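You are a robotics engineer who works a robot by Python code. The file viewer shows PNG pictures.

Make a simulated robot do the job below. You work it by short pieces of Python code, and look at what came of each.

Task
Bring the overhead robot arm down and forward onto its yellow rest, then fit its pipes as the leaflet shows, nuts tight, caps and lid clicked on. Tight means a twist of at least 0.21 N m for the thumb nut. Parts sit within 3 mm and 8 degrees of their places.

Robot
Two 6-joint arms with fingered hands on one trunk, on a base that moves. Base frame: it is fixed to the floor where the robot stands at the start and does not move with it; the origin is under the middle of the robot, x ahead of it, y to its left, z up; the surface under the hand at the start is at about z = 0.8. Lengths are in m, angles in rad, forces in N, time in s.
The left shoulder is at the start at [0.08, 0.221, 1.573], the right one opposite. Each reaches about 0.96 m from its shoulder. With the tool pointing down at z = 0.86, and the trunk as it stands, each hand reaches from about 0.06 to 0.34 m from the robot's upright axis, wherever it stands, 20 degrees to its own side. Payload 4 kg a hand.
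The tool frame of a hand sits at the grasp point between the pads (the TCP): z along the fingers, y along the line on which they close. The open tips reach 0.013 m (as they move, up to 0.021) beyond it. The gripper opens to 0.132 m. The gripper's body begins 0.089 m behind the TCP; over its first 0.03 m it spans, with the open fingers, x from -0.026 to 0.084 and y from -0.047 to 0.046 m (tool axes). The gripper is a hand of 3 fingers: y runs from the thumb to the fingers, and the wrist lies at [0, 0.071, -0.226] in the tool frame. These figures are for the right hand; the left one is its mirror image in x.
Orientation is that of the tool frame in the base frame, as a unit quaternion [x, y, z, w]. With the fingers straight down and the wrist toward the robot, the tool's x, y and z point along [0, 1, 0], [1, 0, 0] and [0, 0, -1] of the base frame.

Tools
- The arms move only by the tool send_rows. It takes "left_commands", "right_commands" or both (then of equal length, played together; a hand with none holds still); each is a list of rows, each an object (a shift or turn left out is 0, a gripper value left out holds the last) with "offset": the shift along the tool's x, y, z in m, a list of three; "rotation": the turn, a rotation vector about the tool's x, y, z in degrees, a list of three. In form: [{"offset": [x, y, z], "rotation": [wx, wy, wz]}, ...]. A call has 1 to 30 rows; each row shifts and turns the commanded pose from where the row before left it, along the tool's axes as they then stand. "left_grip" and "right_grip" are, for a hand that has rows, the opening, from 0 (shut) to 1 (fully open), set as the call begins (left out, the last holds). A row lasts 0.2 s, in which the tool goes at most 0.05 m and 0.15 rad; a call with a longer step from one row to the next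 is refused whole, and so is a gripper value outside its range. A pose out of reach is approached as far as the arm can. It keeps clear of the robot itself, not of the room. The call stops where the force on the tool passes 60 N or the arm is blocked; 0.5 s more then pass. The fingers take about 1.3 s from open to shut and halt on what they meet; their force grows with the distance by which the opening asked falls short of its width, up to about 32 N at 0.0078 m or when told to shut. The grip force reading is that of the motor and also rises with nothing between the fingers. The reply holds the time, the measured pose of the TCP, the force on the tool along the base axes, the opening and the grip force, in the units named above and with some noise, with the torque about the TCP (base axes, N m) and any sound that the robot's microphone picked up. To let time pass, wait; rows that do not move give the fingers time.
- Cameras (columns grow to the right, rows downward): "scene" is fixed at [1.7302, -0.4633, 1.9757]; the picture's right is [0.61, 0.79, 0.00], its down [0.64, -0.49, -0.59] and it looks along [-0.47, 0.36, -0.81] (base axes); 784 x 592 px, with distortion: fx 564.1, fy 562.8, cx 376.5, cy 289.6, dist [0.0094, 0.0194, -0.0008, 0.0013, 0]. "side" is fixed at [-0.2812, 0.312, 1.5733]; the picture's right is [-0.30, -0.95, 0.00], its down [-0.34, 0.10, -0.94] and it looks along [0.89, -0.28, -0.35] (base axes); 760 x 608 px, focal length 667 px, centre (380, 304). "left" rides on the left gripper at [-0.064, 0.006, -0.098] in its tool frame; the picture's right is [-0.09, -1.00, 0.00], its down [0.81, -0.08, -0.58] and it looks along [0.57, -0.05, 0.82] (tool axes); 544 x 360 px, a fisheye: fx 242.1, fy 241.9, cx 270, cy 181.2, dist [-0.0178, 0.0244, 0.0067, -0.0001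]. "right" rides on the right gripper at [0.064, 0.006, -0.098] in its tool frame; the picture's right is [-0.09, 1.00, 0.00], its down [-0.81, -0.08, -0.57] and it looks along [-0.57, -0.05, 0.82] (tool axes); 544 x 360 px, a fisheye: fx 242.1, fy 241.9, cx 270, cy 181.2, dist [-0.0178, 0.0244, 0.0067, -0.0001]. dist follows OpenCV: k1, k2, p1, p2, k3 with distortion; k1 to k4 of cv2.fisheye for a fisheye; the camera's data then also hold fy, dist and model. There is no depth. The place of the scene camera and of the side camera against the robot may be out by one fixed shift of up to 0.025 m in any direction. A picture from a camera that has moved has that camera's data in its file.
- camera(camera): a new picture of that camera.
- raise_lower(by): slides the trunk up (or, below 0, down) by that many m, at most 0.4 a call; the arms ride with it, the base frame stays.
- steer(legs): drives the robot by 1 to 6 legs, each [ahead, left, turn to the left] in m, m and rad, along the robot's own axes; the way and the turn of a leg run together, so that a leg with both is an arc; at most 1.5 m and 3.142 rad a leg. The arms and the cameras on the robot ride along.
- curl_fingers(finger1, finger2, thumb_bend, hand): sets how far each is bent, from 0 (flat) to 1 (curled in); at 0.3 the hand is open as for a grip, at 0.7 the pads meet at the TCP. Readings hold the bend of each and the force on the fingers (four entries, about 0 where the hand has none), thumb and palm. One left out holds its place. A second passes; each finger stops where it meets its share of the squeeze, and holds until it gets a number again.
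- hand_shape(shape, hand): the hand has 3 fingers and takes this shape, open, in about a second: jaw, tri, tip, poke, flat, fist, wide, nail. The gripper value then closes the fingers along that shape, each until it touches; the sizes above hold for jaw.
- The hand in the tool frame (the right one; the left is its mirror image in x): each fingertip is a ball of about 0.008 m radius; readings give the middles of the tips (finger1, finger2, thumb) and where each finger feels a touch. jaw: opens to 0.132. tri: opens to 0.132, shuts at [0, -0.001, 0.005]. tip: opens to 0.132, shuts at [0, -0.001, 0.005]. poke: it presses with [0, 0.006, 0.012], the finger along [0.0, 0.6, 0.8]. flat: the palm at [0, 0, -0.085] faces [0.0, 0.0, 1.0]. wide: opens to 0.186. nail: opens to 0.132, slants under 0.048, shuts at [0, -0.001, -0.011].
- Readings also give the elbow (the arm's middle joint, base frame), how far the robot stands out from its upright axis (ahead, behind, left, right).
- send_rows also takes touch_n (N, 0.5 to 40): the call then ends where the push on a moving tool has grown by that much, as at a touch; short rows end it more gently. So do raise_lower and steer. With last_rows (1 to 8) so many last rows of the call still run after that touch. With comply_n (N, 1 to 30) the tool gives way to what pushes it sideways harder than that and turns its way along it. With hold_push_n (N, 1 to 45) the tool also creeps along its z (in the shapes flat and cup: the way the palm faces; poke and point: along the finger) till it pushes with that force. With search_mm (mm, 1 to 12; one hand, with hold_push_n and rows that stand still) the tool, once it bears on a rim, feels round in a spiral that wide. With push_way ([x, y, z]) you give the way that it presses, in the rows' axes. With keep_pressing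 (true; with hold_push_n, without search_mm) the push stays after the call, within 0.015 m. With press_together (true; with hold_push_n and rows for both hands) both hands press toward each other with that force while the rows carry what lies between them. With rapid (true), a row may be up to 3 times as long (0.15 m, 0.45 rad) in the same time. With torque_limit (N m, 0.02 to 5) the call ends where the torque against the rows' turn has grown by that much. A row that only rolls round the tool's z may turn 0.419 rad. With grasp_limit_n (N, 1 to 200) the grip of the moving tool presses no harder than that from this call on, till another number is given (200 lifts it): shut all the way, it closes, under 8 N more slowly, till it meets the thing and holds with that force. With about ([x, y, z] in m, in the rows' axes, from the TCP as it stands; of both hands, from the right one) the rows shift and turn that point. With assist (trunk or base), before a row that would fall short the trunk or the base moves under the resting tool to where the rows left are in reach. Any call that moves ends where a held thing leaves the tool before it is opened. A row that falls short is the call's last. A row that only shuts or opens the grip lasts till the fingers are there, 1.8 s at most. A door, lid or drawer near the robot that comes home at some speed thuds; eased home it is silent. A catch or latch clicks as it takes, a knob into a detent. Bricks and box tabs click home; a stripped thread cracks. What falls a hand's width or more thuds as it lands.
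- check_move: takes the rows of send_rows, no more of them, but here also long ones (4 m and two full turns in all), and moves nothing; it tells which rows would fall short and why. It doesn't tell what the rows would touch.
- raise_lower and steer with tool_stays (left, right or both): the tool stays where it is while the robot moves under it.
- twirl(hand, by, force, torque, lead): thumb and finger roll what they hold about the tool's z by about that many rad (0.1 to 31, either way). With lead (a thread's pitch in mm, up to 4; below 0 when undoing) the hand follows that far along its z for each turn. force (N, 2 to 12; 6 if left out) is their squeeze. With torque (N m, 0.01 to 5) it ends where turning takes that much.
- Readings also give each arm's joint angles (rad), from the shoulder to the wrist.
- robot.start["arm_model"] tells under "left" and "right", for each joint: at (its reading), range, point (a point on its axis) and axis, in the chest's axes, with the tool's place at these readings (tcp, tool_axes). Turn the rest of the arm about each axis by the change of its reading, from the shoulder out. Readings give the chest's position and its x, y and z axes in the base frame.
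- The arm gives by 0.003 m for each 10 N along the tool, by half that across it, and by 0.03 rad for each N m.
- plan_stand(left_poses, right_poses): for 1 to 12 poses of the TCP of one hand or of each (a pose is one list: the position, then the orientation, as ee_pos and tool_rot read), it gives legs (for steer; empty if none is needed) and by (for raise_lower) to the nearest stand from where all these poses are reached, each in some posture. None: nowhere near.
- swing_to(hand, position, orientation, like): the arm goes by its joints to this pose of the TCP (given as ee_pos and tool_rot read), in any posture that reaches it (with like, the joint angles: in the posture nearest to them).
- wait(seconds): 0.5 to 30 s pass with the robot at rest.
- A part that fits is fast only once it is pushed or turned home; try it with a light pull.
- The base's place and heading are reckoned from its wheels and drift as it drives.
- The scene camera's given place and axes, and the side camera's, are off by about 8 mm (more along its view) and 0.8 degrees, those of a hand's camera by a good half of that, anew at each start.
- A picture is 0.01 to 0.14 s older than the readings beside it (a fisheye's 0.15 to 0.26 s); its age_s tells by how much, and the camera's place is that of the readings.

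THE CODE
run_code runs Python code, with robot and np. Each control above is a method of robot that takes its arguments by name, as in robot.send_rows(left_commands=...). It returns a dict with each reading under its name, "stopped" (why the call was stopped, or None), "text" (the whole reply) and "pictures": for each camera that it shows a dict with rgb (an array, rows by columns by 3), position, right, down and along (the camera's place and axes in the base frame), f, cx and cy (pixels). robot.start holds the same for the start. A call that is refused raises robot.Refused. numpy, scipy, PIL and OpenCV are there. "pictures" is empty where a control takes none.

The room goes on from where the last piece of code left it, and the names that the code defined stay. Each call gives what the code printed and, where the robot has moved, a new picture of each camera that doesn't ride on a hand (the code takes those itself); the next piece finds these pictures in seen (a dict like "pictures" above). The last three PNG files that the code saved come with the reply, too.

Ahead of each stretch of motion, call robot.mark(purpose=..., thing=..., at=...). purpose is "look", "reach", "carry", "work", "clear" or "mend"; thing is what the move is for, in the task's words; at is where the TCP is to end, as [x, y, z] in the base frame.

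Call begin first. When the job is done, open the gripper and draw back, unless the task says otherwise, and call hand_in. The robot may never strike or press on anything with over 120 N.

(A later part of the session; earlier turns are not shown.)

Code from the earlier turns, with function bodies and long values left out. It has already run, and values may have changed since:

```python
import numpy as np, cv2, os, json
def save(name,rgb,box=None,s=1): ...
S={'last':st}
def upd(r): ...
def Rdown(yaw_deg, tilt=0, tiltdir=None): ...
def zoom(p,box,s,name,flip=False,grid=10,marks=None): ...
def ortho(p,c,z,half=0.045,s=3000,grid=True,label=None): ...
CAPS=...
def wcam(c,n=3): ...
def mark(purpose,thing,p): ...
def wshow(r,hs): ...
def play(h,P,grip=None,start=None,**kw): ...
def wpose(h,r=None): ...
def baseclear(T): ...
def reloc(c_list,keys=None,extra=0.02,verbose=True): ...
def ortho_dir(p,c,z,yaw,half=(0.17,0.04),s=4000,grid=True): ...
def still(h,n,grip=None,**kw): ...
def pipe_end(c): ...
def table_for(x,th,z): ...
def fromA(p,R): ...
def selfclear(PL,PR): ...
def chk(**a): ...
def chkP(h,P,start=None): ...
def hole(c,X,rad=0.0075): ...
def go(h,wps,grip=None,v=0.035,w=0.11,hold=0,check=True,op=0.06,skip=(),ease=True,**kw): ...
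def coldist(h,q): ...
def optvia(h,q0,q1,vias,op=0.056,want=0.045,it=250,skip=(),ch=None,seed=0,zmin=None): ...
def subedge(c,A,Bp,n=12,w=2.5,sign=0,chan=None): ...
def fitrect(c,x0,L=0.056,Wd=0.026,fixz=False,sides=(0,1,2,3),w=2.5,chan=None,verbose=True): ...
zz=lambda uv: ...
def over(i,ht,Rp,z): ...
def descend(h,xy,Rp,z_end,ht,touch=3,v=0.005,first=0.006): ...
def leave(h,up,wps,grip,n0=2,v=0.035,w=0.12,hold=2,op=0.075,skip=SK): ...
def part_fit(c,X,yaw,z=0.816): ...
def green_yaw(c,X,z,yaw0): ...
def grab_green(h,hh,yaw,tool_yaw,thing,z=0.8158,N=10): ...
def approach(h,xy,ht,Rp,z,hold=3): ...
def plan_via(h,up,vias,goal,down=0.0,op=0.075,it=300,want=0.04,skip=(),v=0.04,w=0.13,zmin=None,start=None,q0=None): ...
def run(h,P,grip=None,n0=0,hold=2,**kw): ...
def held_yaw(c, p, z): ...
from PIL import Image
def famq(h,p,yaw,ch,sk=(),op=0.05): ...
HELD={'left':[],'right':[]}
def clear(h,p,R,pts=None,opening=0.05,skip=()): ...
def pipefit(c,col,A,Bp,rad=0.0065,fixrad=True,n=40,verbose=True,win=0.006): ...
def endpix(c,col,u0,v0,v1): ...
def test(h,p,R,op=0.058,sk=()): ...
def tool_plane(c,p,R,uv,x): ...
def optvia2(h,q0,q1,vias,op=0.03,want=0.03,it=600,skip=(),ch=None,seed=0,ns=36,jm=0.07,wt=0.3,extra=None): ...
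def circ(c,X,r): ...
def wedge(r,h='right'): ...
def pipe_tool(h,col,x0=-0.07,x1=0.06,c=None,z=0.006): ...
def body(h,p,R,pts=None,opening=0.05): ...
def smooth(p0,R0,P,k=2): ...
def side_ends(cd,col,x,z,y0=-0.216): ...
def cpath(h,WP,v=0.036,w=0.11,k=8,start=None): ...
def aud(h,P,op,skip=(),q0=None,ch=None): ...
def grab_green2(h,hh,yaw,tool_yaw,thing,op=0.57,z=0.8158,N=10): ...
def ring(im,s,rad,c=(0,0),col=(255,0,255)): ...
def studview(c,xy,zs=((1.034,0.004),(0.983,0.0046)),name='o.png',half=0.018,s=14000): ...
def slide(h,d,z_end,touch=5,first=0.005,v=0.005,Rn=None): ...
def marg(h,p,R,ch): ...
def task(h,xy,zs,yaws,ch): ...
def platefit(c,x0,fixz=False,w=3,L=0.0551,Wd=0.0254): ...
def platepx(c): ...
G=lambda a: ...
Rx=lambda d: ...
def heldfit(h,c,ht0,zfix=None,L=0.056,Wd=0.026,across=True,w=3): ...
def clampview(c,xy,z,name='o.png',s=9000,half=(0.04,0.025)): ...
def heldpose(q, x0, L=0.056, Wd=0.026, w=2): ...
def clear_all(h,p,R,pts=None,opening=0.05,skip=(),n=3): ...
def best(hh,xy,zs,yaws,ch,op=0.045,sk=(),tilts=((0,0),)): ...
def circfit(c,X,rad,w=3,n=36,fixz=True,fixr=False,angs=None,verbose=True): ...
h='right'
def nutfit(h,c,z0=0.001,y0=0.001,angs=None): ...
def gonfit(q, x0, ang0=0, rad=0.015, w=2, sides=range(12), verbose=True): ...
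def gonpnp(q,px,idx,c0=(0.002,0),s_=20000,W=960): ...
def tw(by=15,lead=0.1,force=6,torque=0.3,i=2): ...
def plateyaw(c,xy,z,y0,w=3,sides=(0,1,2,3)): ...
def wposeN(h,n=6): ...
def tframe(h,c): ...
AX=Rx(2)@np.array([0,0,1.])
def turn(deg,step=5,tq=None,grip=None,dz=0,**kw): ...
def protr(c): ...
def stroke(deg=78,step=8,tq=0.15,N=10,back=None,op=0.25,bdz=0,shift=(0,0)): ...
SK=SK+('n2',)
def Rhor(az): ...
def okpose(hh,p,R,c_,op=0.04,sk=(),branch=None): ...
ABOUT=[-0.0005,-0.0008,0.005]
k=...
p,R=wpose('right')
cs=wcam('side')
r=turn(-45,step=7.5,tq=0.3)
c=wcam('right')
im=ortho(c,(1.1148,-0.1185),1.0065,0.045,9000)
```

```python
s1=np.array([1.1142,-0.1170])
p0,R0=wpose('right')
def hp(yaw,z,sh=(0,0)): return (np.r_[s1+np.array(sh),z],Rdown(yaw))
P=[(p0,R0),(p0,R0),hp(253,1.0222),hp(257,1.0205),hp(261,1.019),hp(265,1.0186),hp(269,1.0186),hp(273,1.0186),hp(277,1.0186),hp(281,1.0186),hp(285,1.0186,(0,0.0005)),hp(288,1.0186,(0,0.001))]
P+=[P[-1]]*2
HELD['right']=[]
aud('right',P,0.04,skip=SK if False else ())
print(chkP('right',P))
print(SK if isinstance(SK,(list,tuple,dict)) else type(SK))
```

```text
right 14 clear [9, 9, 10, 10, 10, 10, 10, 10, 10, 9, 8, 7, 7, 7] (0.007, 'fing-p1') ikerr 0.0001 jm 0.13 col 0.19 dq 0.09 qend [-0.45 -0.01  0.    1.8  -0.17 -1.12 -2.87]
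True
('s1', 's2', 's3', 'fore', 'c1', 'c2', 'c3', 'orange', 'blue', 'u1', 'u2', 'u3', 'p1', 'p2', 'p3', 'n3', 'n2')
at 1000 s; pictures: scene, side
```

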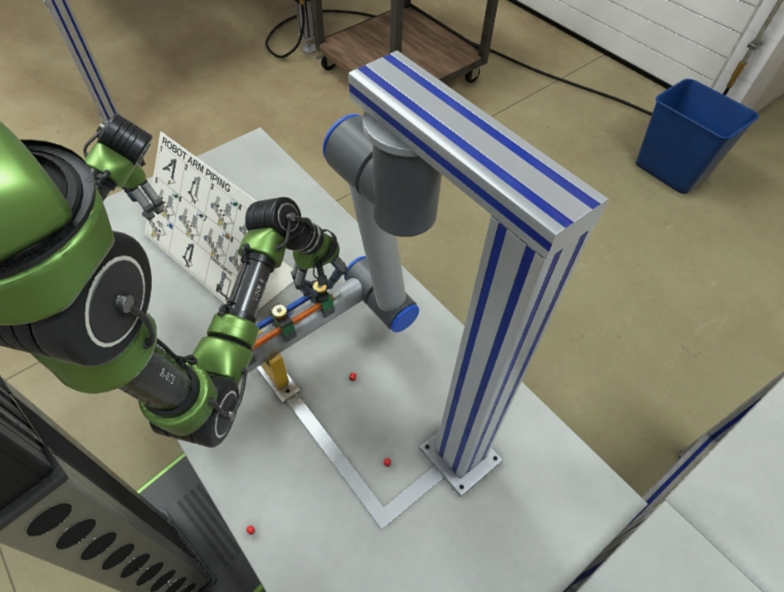

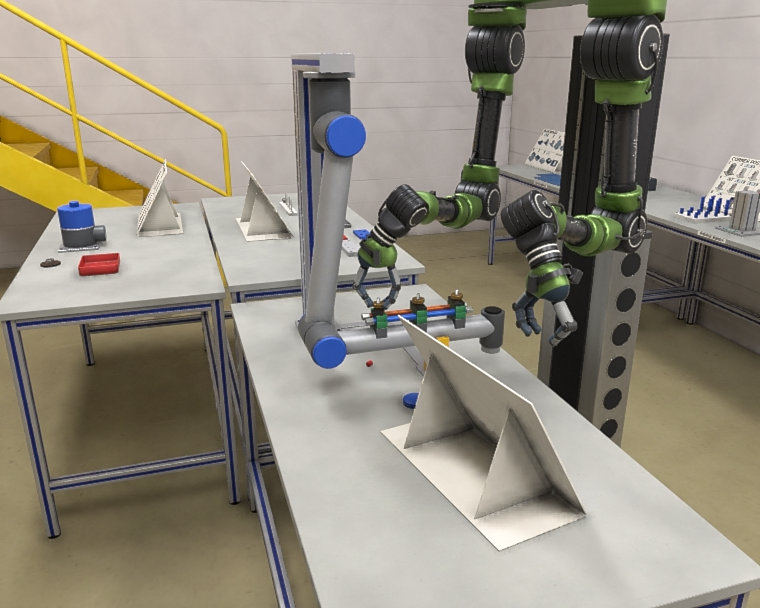

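```python
aud('right',P,0.04,skip=SK)
r=play('right',P,grip=0.27,start=(p0,R0),touch_n=8)
c=wcam('right');print(r['right_fingertips'])
p,R=wpose('right');print([(p+R@np.array(t)-np.r_[s1,0]).round(4) for t in r['right_fingertips']])
im=ortho(c,s1,1.0065,0.045,9000);Image.fromarray(im).save('c.png')
studview(c,s1,((1.0345,0.004),(1.0205,0.0147)),'o.png',half=0.022,s=11000)
```

```text
right 14 clear [41, 41, 43, 45, 48, 51, 51, 51, 46, 42, 37, 34, 34, 34] (0.034, 'cam-upper') ikerr 0.0001 jm 0.13 col 0.19 dq 0.09 qend [-0.45 -0.01  0.    1.8  -0.17 -1.12 -2.87]
t 1003.6 stopped: None base [ 1.1251 -0.605   1.6848] chest z 1.5787
right p [ 1.1137 -0.1173  1.0182] z [ 0.005 -0.005 -1.   ] yaw -72.0 F [-1.3, -3.7, 3.4] M [-0.09, -0.04, -0.06] w 0.0357 g 0.1 ff [4.7, 0.0, 0.1, 0.0, 0.0, 0.1] q [-0.461, -0.017, 0.0, 1.82, -0.183, -1.134, -2.862]
   left_mean force : [-0.05, 0.29, -0.16]
   right_mean force : [-1.63, -2.64, 2.26]
   right_touch : [[0.0141, 0.0257, 0.013], None, None]
[[0.0119, 0.027, 0.006], [-0.0121, 0.0257, 0.0048], [-0.0004, -0.0266, 0.0042]]
[array([ 0.0192, -0.0224,  1.0124]), array([-0.004 , -0.0286,  1.0135]), array([-0.009 ,  0.0248,  1.0138])]
at 1004 s; pictures: scene, side, c.png, o.png
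```

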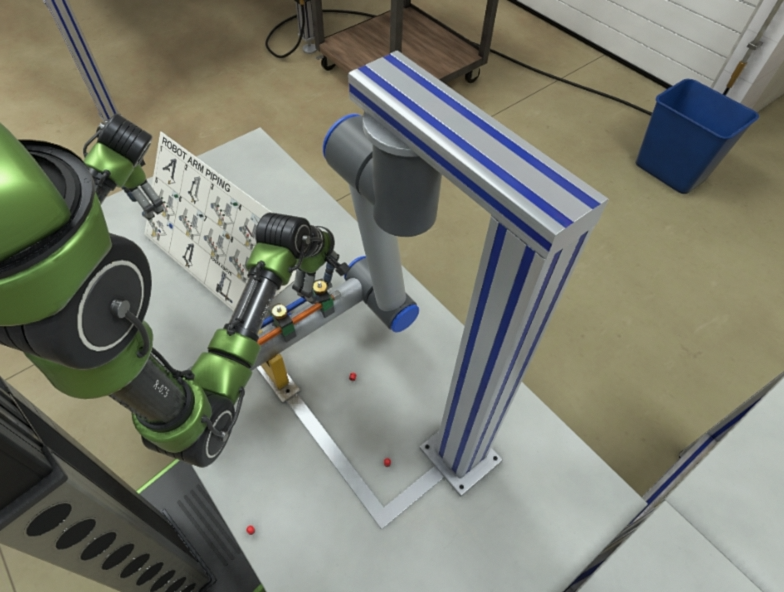

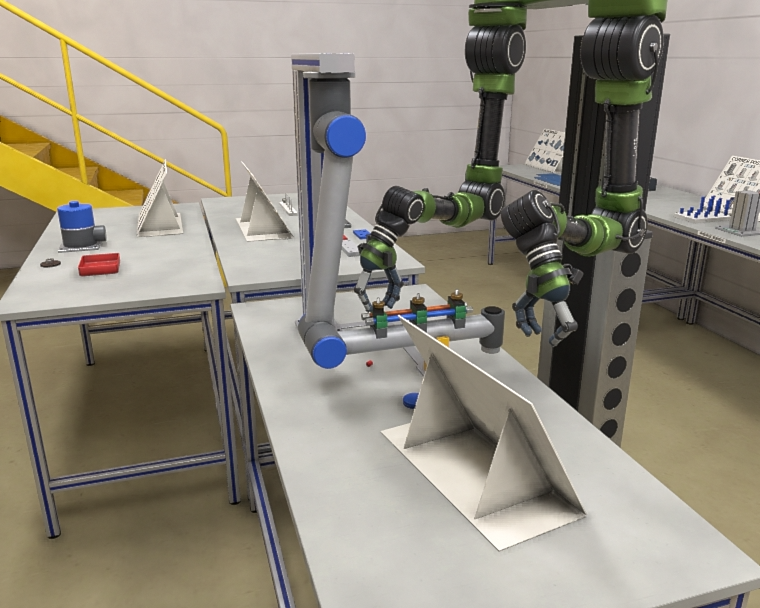

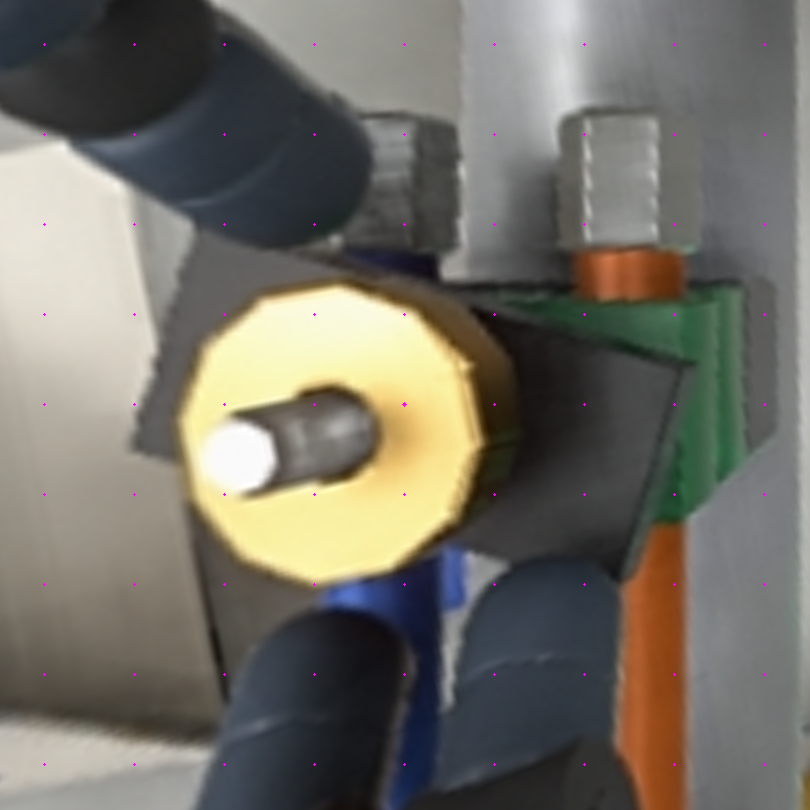

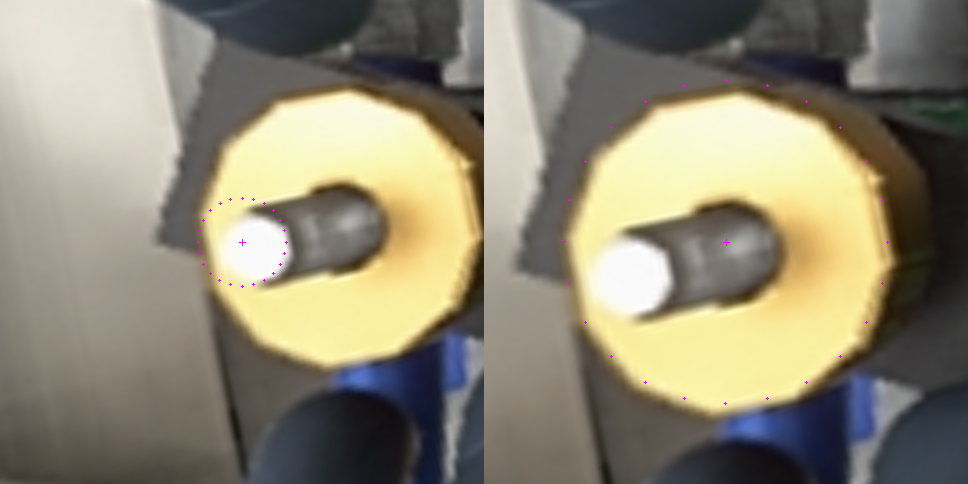

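```python
def wrows(h,ds):
    p,R=wpose(h);return [{'offset':(R.T@np.array(d,float)).tolist()} for d in ds]
ds=[(0.0003,0,-0.0007)]*3+[(0,0.0008,0)]*5+[(0,0,0)]*2
r=upd(robot.send_rows(right_commands=wrows('right',ds),touch_n=8));wshow(r,['right'])
c=wcam('right');print(r['right_fingertips'])
p,R=wpose('right');print([(p+R@np.array(t)-np.r_[s1,0]).round(4) for t in r['right_fingertips']])
im=ortho(c,s1,1.0055,0.045,9000);Image.fromarray(im).save('c.png')
```

```text
t 1006.2 stopped: None base [ 1.1251 -0.605   1.6848] chest z 1.5804
right p [ 1.113  -0.1144  1.0188] z [ 0.004 -0.008 -1.   ] yaw -72.0 F [-0.3, -5.6, 4.8] M [-0.16, -0.09, -0.12] w 0.036 g 0.0 ff [7.2, 0.0, 0.1, 0.1, 0.0, 0.0] q [-0.452, -0.009, 0.0, 1.81, -0.176, -1.133, -2.871]
   left_mean force : [0.12, -0.28, -0.07]
   right_mean force : [-0.67, -5.26, 4.57]
   right_touch : [[0.0143, 0.026, 0.0114], None, None]
[[0.0117, 0.0266, 0.0051], [-0.0121, 0.0257, 0.0048], [-0.0004, -0.0266, 0.0042]]
[array([ 0.0182, -0.0191,  1.0139]), array([-0.0048, -0.0257,  1.0142]), array([-0.0098,  0.0277,  1.0143])]
at 1006 s; pictures: scene, side, c.png
```

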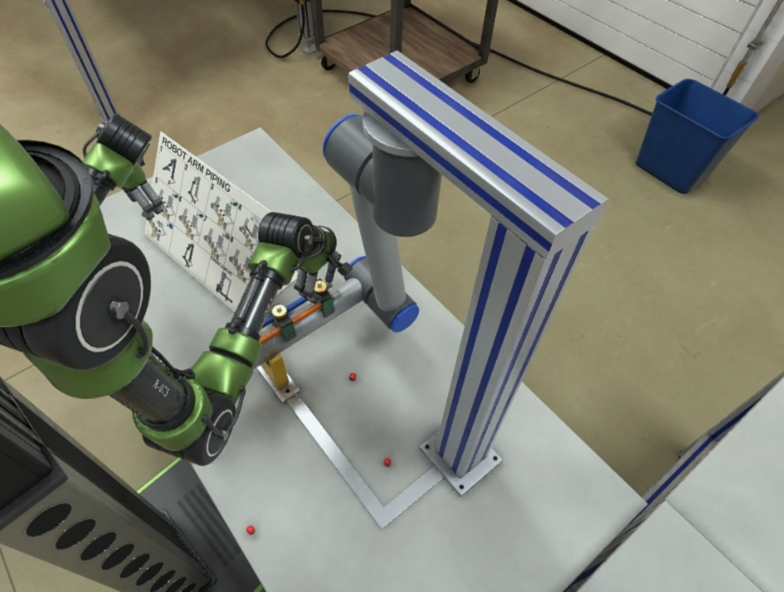

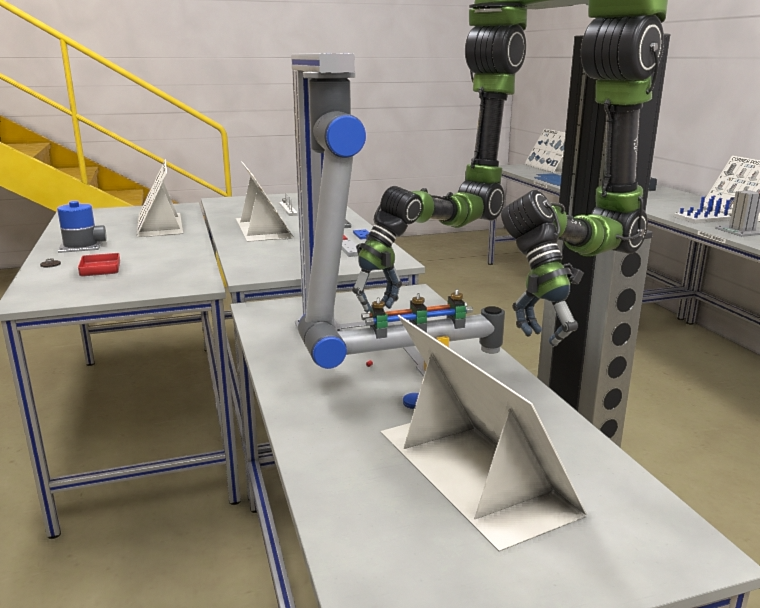

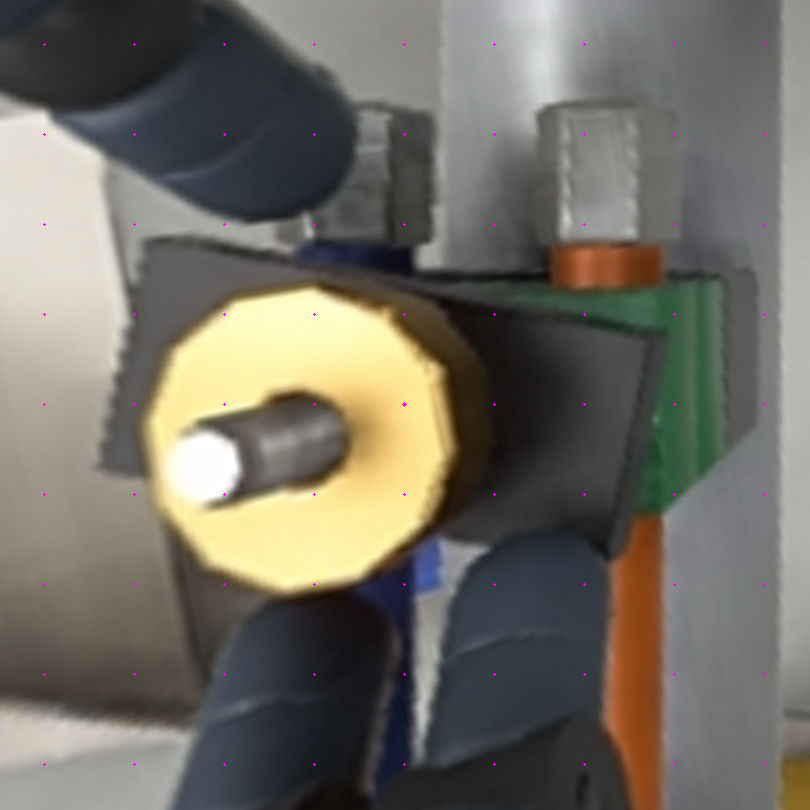

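```python
ds=[(0.0004,0.0004,-0.0004)]*3+[(0.0002,0.0006,0)]*3+[(0,0,0)]*2
rw=wrows('right',ds)
for i in range(6): rw[i]['rotation']=[0,0,-0.5]
r=upd(robot.send_rows(right_commands=rw,touch_n=5));wshow(r,['right'])
c=wcam('right');print(r['right_fingertips'])
p,R=wpose('right');print([(p+R@np.array(t)-np.r_[s1,0]).round(4) for t in r['right_fingertips']])
im=ortho(c,s1,1.0055,0.045,9000);Image.fromarray(im).save('c.png')
```

```text
t 1008.9 stopped: stopped in row 8 (right hand): the force on the tool changed by as much as was asked; the commanded pose now lies on the row's line, as far along as the tool got base [ 1.1251 -0.605   1.6848] chest z 1.5787
right p [ 1.1175 -0.1102  1.0197] z [ 0.01  -0.014 -1.   ] yaw -69.2 F [2.1, -4.9, 2.2] M [-0.12, -0.09, -0.04] w 0.0343 g 0.1 ff [6.5, 0.5, 0.1, 0.1, 0.1, 0.1] q [-0.433, -0.002, 0.0, 1.806, -0.131, -1.134, -2.946]
   left_mean force : [0.18, 0.13, 0.13]
   right_mean force : [1.42, -6.85, 7.68]
   right_touch : [[0.0138, 0.023, 0.0124], [-0.0112, 0.019, 0.005], None]
   stopped in row 8 (right hand) : the force on the tool changed by as much as was asked; the commanded pose now lies on the row's line, as far along as the tool got
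[[0.0121, 0.0241, 0.0058], [-0.0121, 0.0257, 0.0048], [-0.0004, -0.0266, 0.0042]]
[array([ 0.0232, -0.0114,  1.0144]), array([ 0.0012, -0.0215,  1.0153]), array([-0.0065,  0.0315,  1.0151])]
at 1009 s; pictures: scene, side, c.png
```

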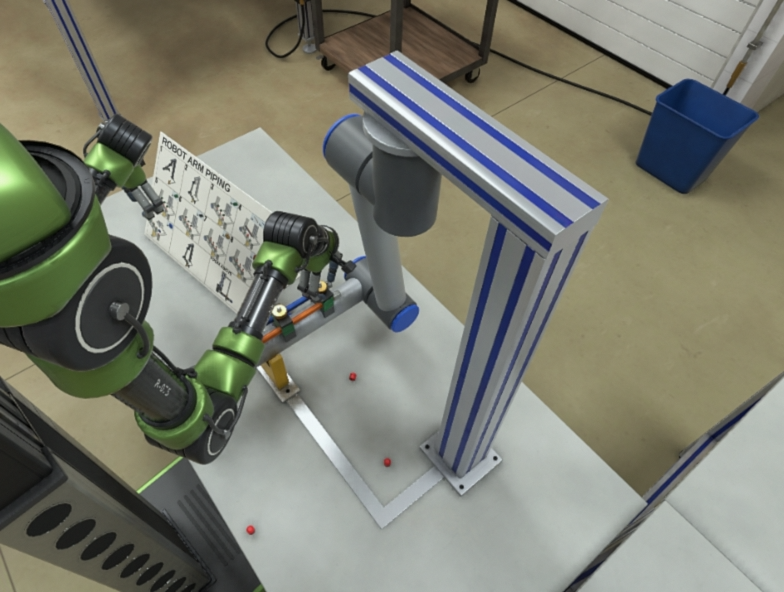

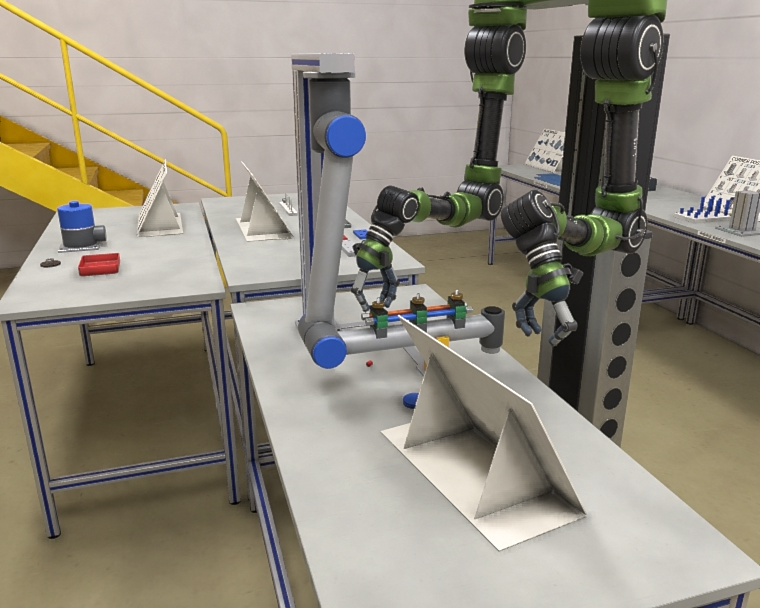

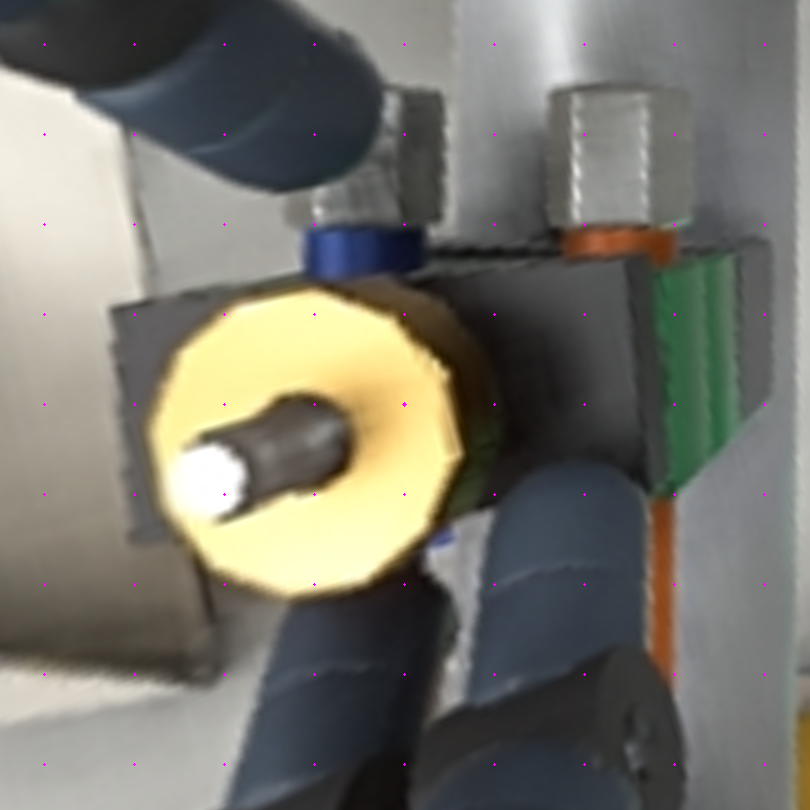

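```python
p0,R0=wpose('right')
s1=np.array([1.1140,-0.1165])
Rn=Rdown(285)@Rx(-2)
pe=np.r_[s1,1.0235];pe[:2]-=(Rn@np.array(ABOUT))[:2]
P=[(p0+[-0.0005,-0.002,0.0003],R0),(p0+[-0.0015,-0.0045,0.0015],Rdown(289)@Rx(-1)),(pe+[0.0005,0,-0.0005],Rdown(287)@Rx(-2)),(pe,Rn),(pe,Rn),(pe,Rn)]
mark('reach','thumb nut on the back stud',pe)
assert chkP('right',P,(p0,R0))
r=play('right',P,grip=0.26,start=(p0,R0))
c=wcam('right');print(r['right_fingertips'])
im=ortho(c,s1,1.0065,0.045,9000);Image.fromarray(im).save('c.png')
q=tframe('right',c)
studview(c,s1,((1.0345,0.004),(1.0205,0.0147)),'o.png',half=0.022,s=11000)
Image.fromarray(ring(ortho(q,(0,0),0.003,0.026,16000,grid=True),16000,0.0147)).save('t.png')
```

```text
t 1010.4 stopped: None base [ 1.125  -0.605   1.6848] chest z 1.5791
right p [ 1.1146 -0.117   1.0213] z [ 0.005 -0.028 -1.   ] yaw -74.8 F [0.7, 0.0, -0.2] M [-0.01, -0.02, -0.01] w 0.0326 g 0.0 ff [0.1, 0.0, 0.1, 0.1, 0.0, 0.1] q [-0.463, -0.002, 0.0, 1.815, -0.206, -1.173, -2.813]
   left_mean force : [-0.11, 0.17, 0.23]
   right_mean force : [0.79, -0.15, -0.31]
[[0.0125, 0.023, 0.0044], [-0.0119, 0.0258, 0.0053], [-0.0005, -0.0261, 0.0042]]
at 1010 s; pictures: scene, side, c.png, o.png, t.png
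```

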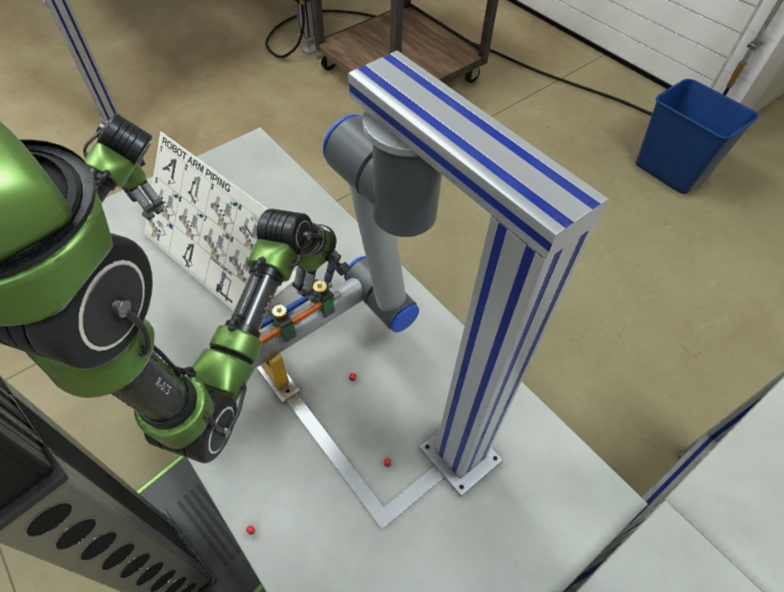

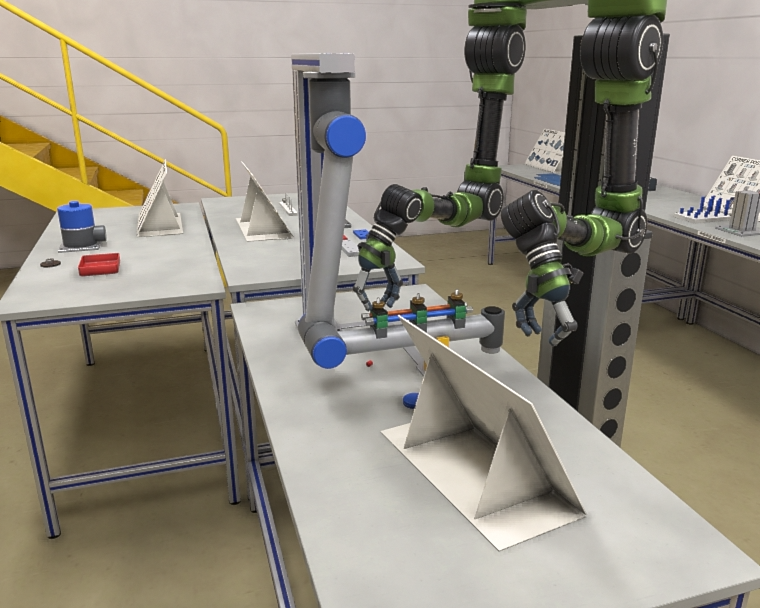

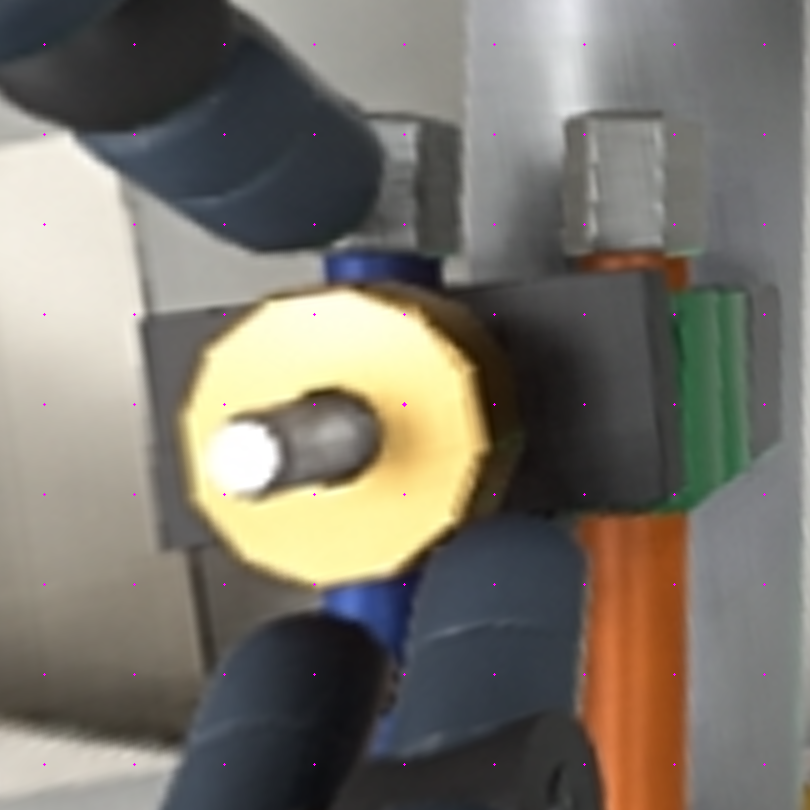

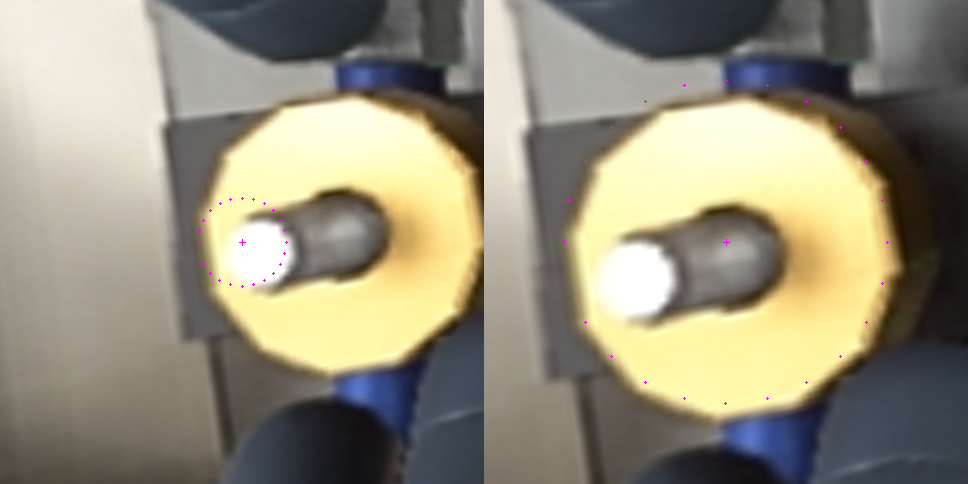

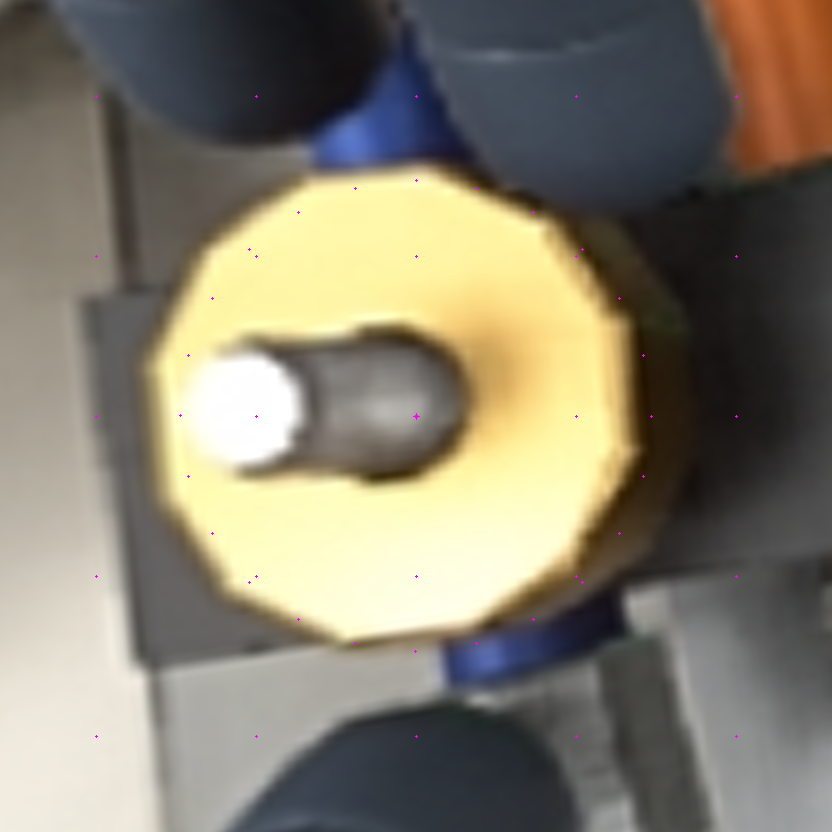

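```python
mark('work','thumb nut on the back stud',(1.1146,-0.117,1.0235))
r=upd(robot.send_rows(right_commands=[{'offset':[0,0.0004,-0.001]}]*2+[{}]));wshow(r,['right'])
r=stroke(deg=62,back=0,N=22,step=6,tq=0.3)
wshow(r,['right'])
c=wcam('right');print(r['right_fingertips'])
im=ortho(c,s1,1.0065,0.045,9000);Image.fromarray(im).save('c.png')
```

```text
t 1011.1 stopped: None base [ 1.1251 -0.605   1.6848] chest z 1.5791
right p [ 1.1129 -0.1177  1.0224] z [ 0.006 -0.027 -1.   ] yaw -74.8 F [0.4, 0.7, -0.9] M [0.0, 0.03, 0.01] w 0.0339 g 0.1 ff [0.1, 0.1, 0.0, 0.0, 0.1, 0.0] q [-0.463, -0.003, 0.0, 1.822, -0.206, -1.178, -2.813]
t 1014.2 None z 1.0243 F [3.2, 3.9, 0.1] Mz 0.09 w 0.0197 touch [[0.0093, 0.0145, 0.0048], [-0.0081, 0.011, 0.005], [0.0016, -0.0128, 0.0046]]
t 1014.2 stopped: None base [ 1.1251 -0.605   1.6848] chest z 1.579
right p [ 1.1149 -0.1166  1.0244] z [-0.028 -0.019 -0.999] yaw -136.9 F [3.2, 3.9, 0.1] M [0.04, 0.0, 0.09] w 0.0197 g 21.9 ff [10.6, 8.5, 0.1, 0.1, 24.1, 0.0] q [-0.562, 0.131, 0.0, 1.669, -0.672, -1.695, -1.768]
   right_touch : [[0.0093, 0.0145, 0.0048], [-0.0081, 0.011, 0.005], [0.0016, -0.0128, 0.0046]]
[[0.0112, 0.0179, 0.0051], [-0.0122, 0.0154, 0.004], [-0.0004, -0.0192, 0.0034]]
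at 1014 s; pictures: scene, side, c.png
```

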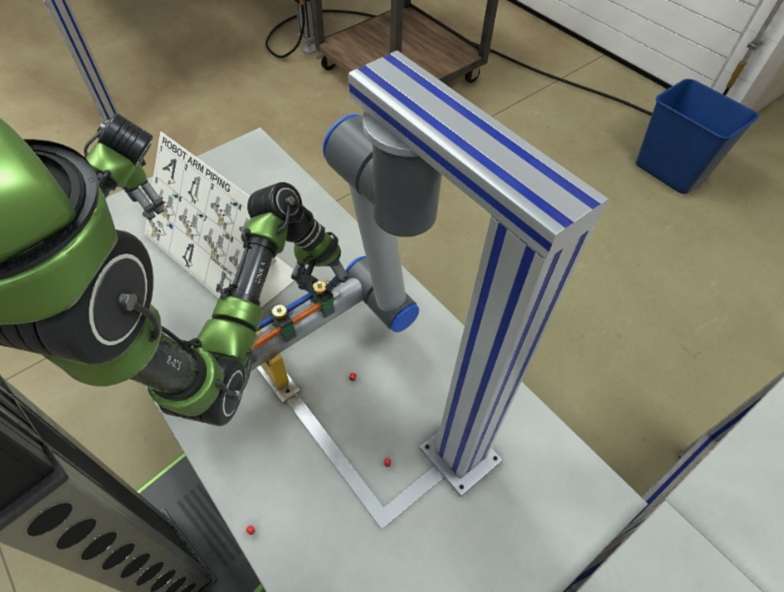

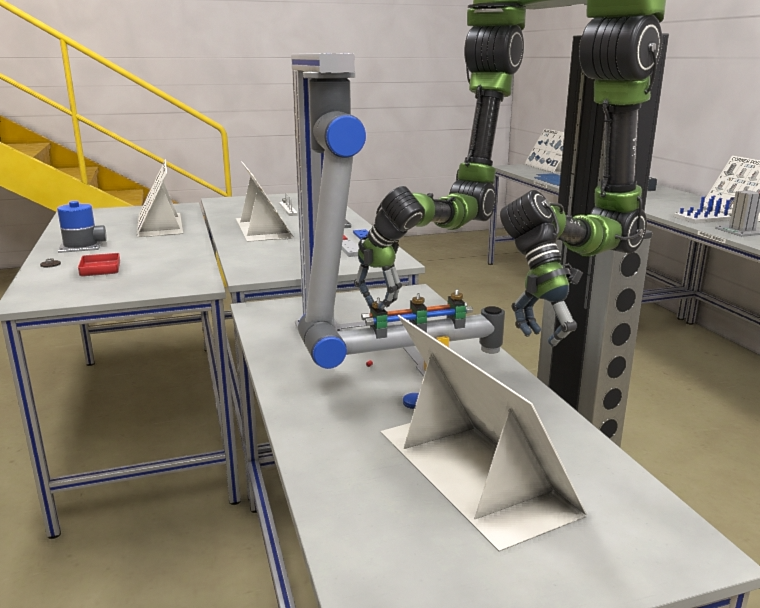

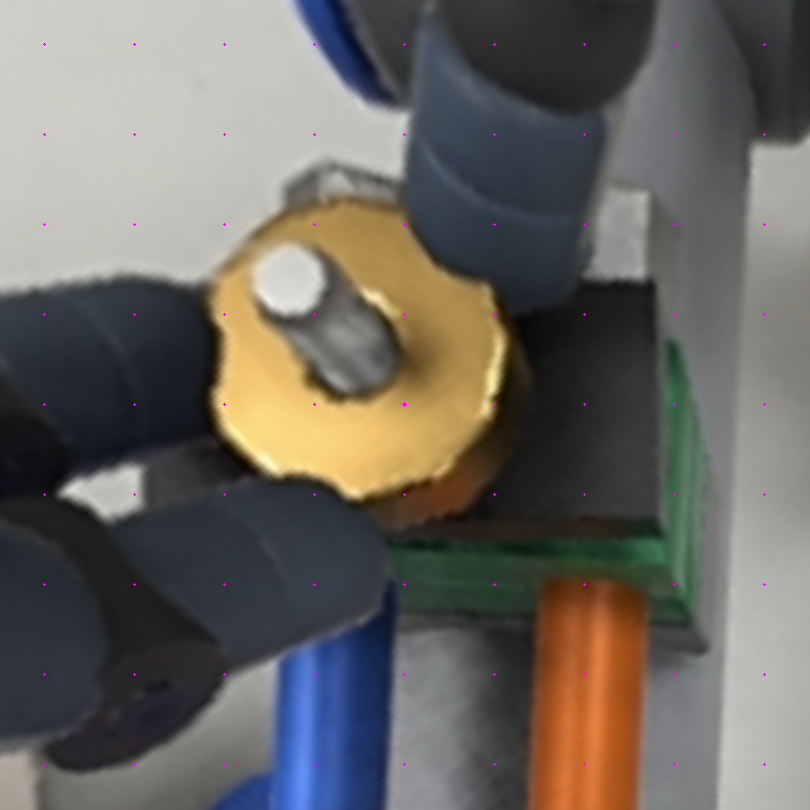

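```python
r=stroke(deg=50,back=60,N=24,step=5,tq=0.36,shift=(0,-0.0003),bdz=0.0003)
wshow(r,['right'])
c=wcam('right');print(r['right_fingertips'])
im=ortho(c,s1,1.0065,0.045,9000);Image.fromarray(im).save('c.png')
```

```text
t 1021.1 stopped in row 12 (right hand): the torque grew by the amount asked; the commanded pose is now the measured one z 1.0225 F [4.2, 0.9, 0.0] Mz 0.28 w 0.0204 touch [[0.0078, 0.0144, 0.0055], [-0.0078, 0.0135, 0.005], [0.0011, -0.0121, 0.0032]]
t 1021.1 stopped: stopped in row 12 (right hand): the torque grew by the amount asked; the commanded pose is now the measured one base [ 1.125  -0.605   1.6848] chest z 1.5788
right p [ 1.1153 -0.1169  1.0233] z [-0.02  -0.022 -1.   ] yaw -125.3 F [4.2, 0.9, 0.0] M [-0.02, 0.0, 0.28] w 0.0204 g 23.9 ff [18.1, 10.8, 0.0, 0.0, 25.3, 0.0] q [-0.553, 0.096, 0.0, 1.709, -0.637, -1.578, -1.934]
   right_touch : [[0.0078, 0.0144, 0.0055], [-0.0078, 0.0135, 0.005], [0.0011, -0.0121, 0.0032]]
   stopped in row 12 (right hand) : the torque grew by the amount asked; the commanded pose is now the measured one
[[0.0116, 0.0168, 0.005], [-0.0125, 0.0168, 0.0052], [-0.0002, -0.0178, 0.0039]]
at 1021 s; pictures: scene, side, c.png
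```

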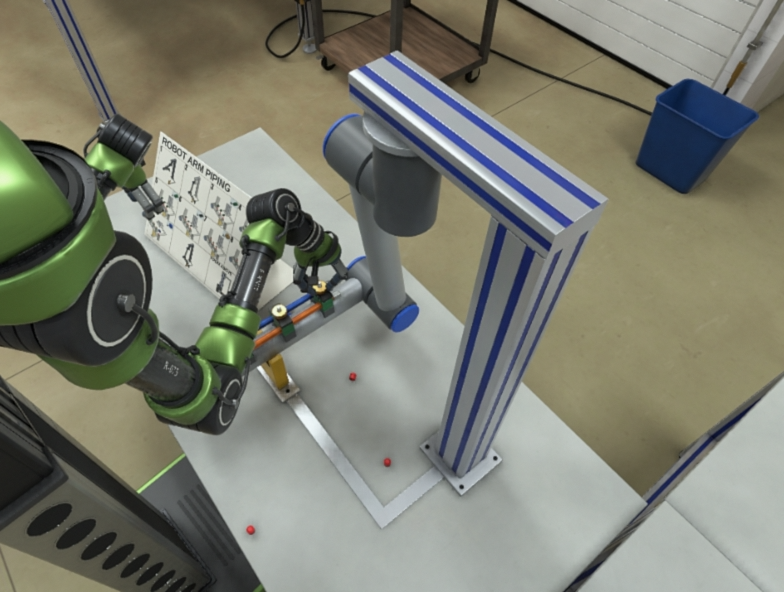

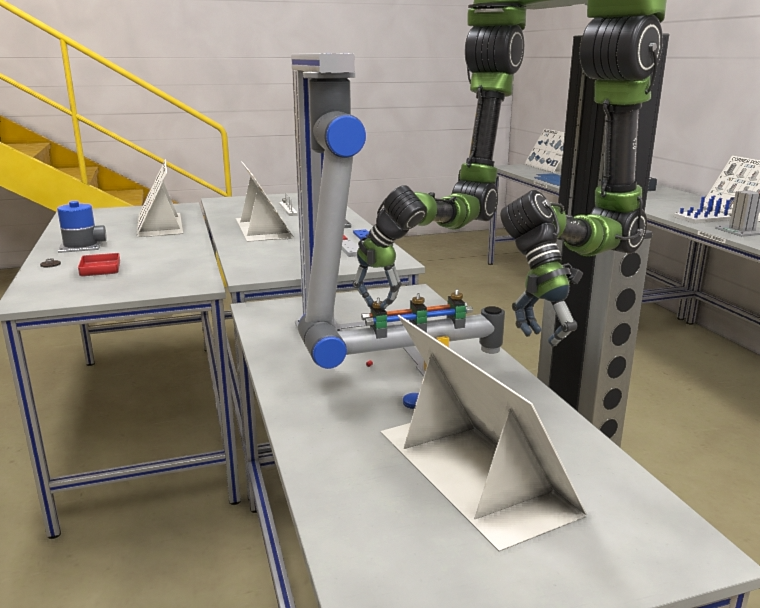

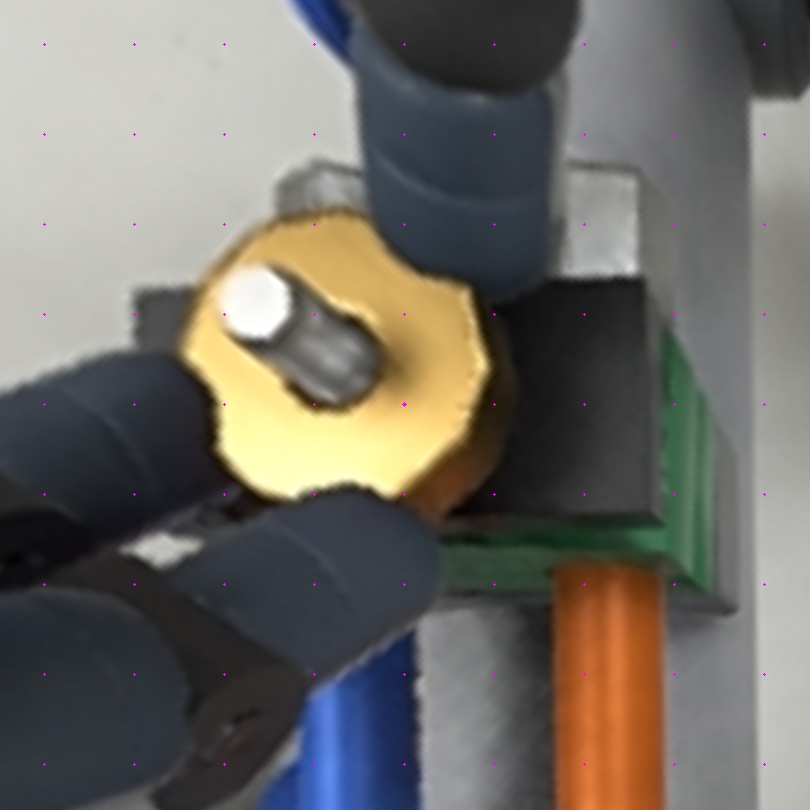

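```python
rw=[{'rotation':(AX*1.5).tolist()}]*3+[{}]*3
r=upd(robot.send_rows(right_commands=rw,about=ABOUT,torque_limit=0.16));wshow(r,['right'])
c=wcam('right');print(r['right_fingertips'])
im=ortho(c,s1,1.0065,0.045,9000);Image.fromarray(im).save('c.png')
```

```text
t 1022.8 stopped: None base [ 1.1251 -0.605   1.6848] chest z 1.5788
right p [ 1.1173 -0.1159  1.0231] z [-0.024 -0.019 -1.   ] yaw -129.7 F [3.8, 0.2, 0.1] M [-0.02, -0.02, 0.34] w 0.0205 g 24.6 ff [18.6, 11.2, 0.0, 0.0, 25.2, 0.1] q [-0.555, 0.106, 0.0, 1.695, -0.651, -1.618, -1.869]
   left_mean force : [-0.29, -0.4, 0.25]
   right_mean force : [3.3, 0.0, 0.24]
   right_touch : [[0.0084, 0.0137, 0.0056], [-0.0084, 0.0138, 0.0052], [0.0013, -0.0129, 0.004]]
[[0.0116, 0.0168, 0.005], [-0.0125, 0.0185, 0.0051], [-0.0002, -0.0178, 0.0039]]
at 1023 s; pictures: scene, side, c.png
```

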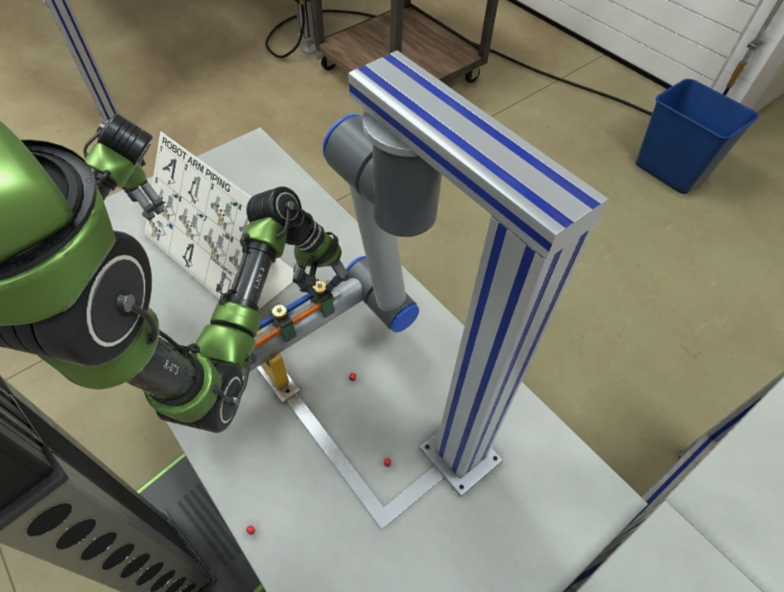

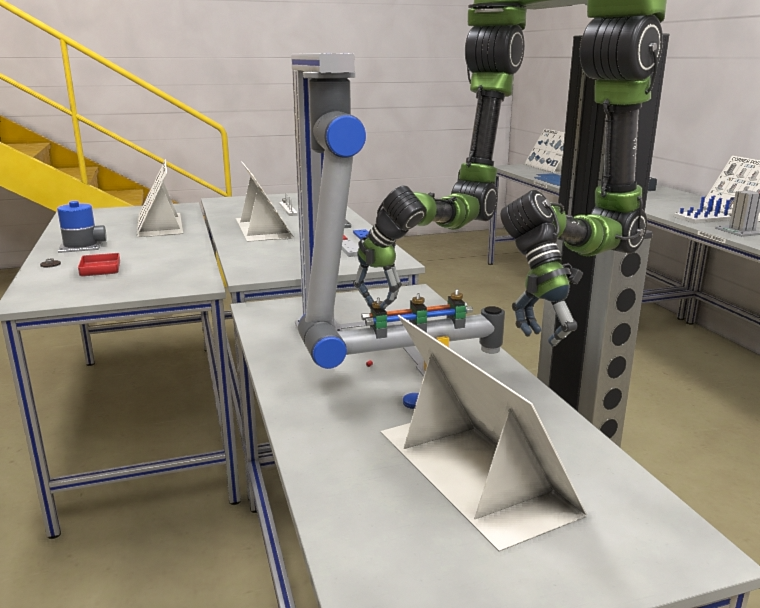

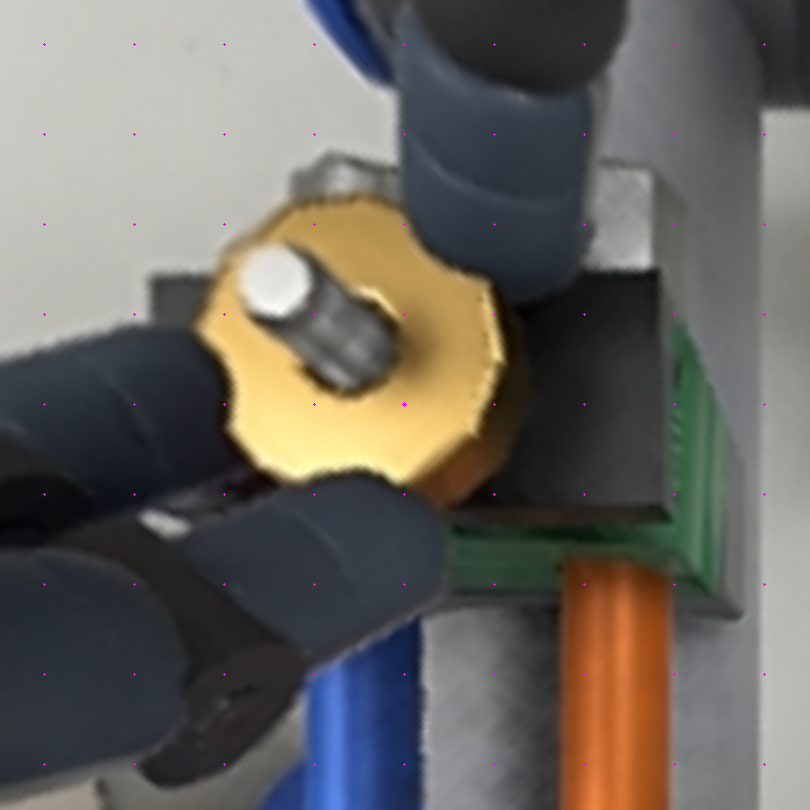

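```python
print(S['last']['left_fingertips'],S['last']['left_width'])
print(CAPS.keys() if isinstance(CAPS,dict) else CAPS)
save('a.png',c['rgb'],s=2)
sc=wcam('scene')
ims=[ortho(sc,xy,0.809,0.03,5000) for xy in ((1.235,-0.130),(1.439,-0.192),(1.377,-0.486))]
Image.fromarray(np.hstack(ims)).save('b.png')
Image.fromarray(ortho(c,(1.235,-0.130),0.808,0.03,12000)).save('c.png')
```

```text
[[-0.012, 0.0284, -0.0107], [0.0117, 0.0278, -0.0101], [0.0002, -0.0307, -0.0119]] 0.0411
dict_keys(['upper', 'sh', 'base', 'beam', 'post', 'elbow', 'fore', 'wr', 's1', 's2', 's3', 'restL', 'restR', 'c1', 'c2', 'c3', 'orange', 'blue', 'u1', 'u2', 'u3', 'p1', 'p2', 'p3', 'n3', 'n2'])
at 1023 s; pictures: a.png, b.png, c.png
```

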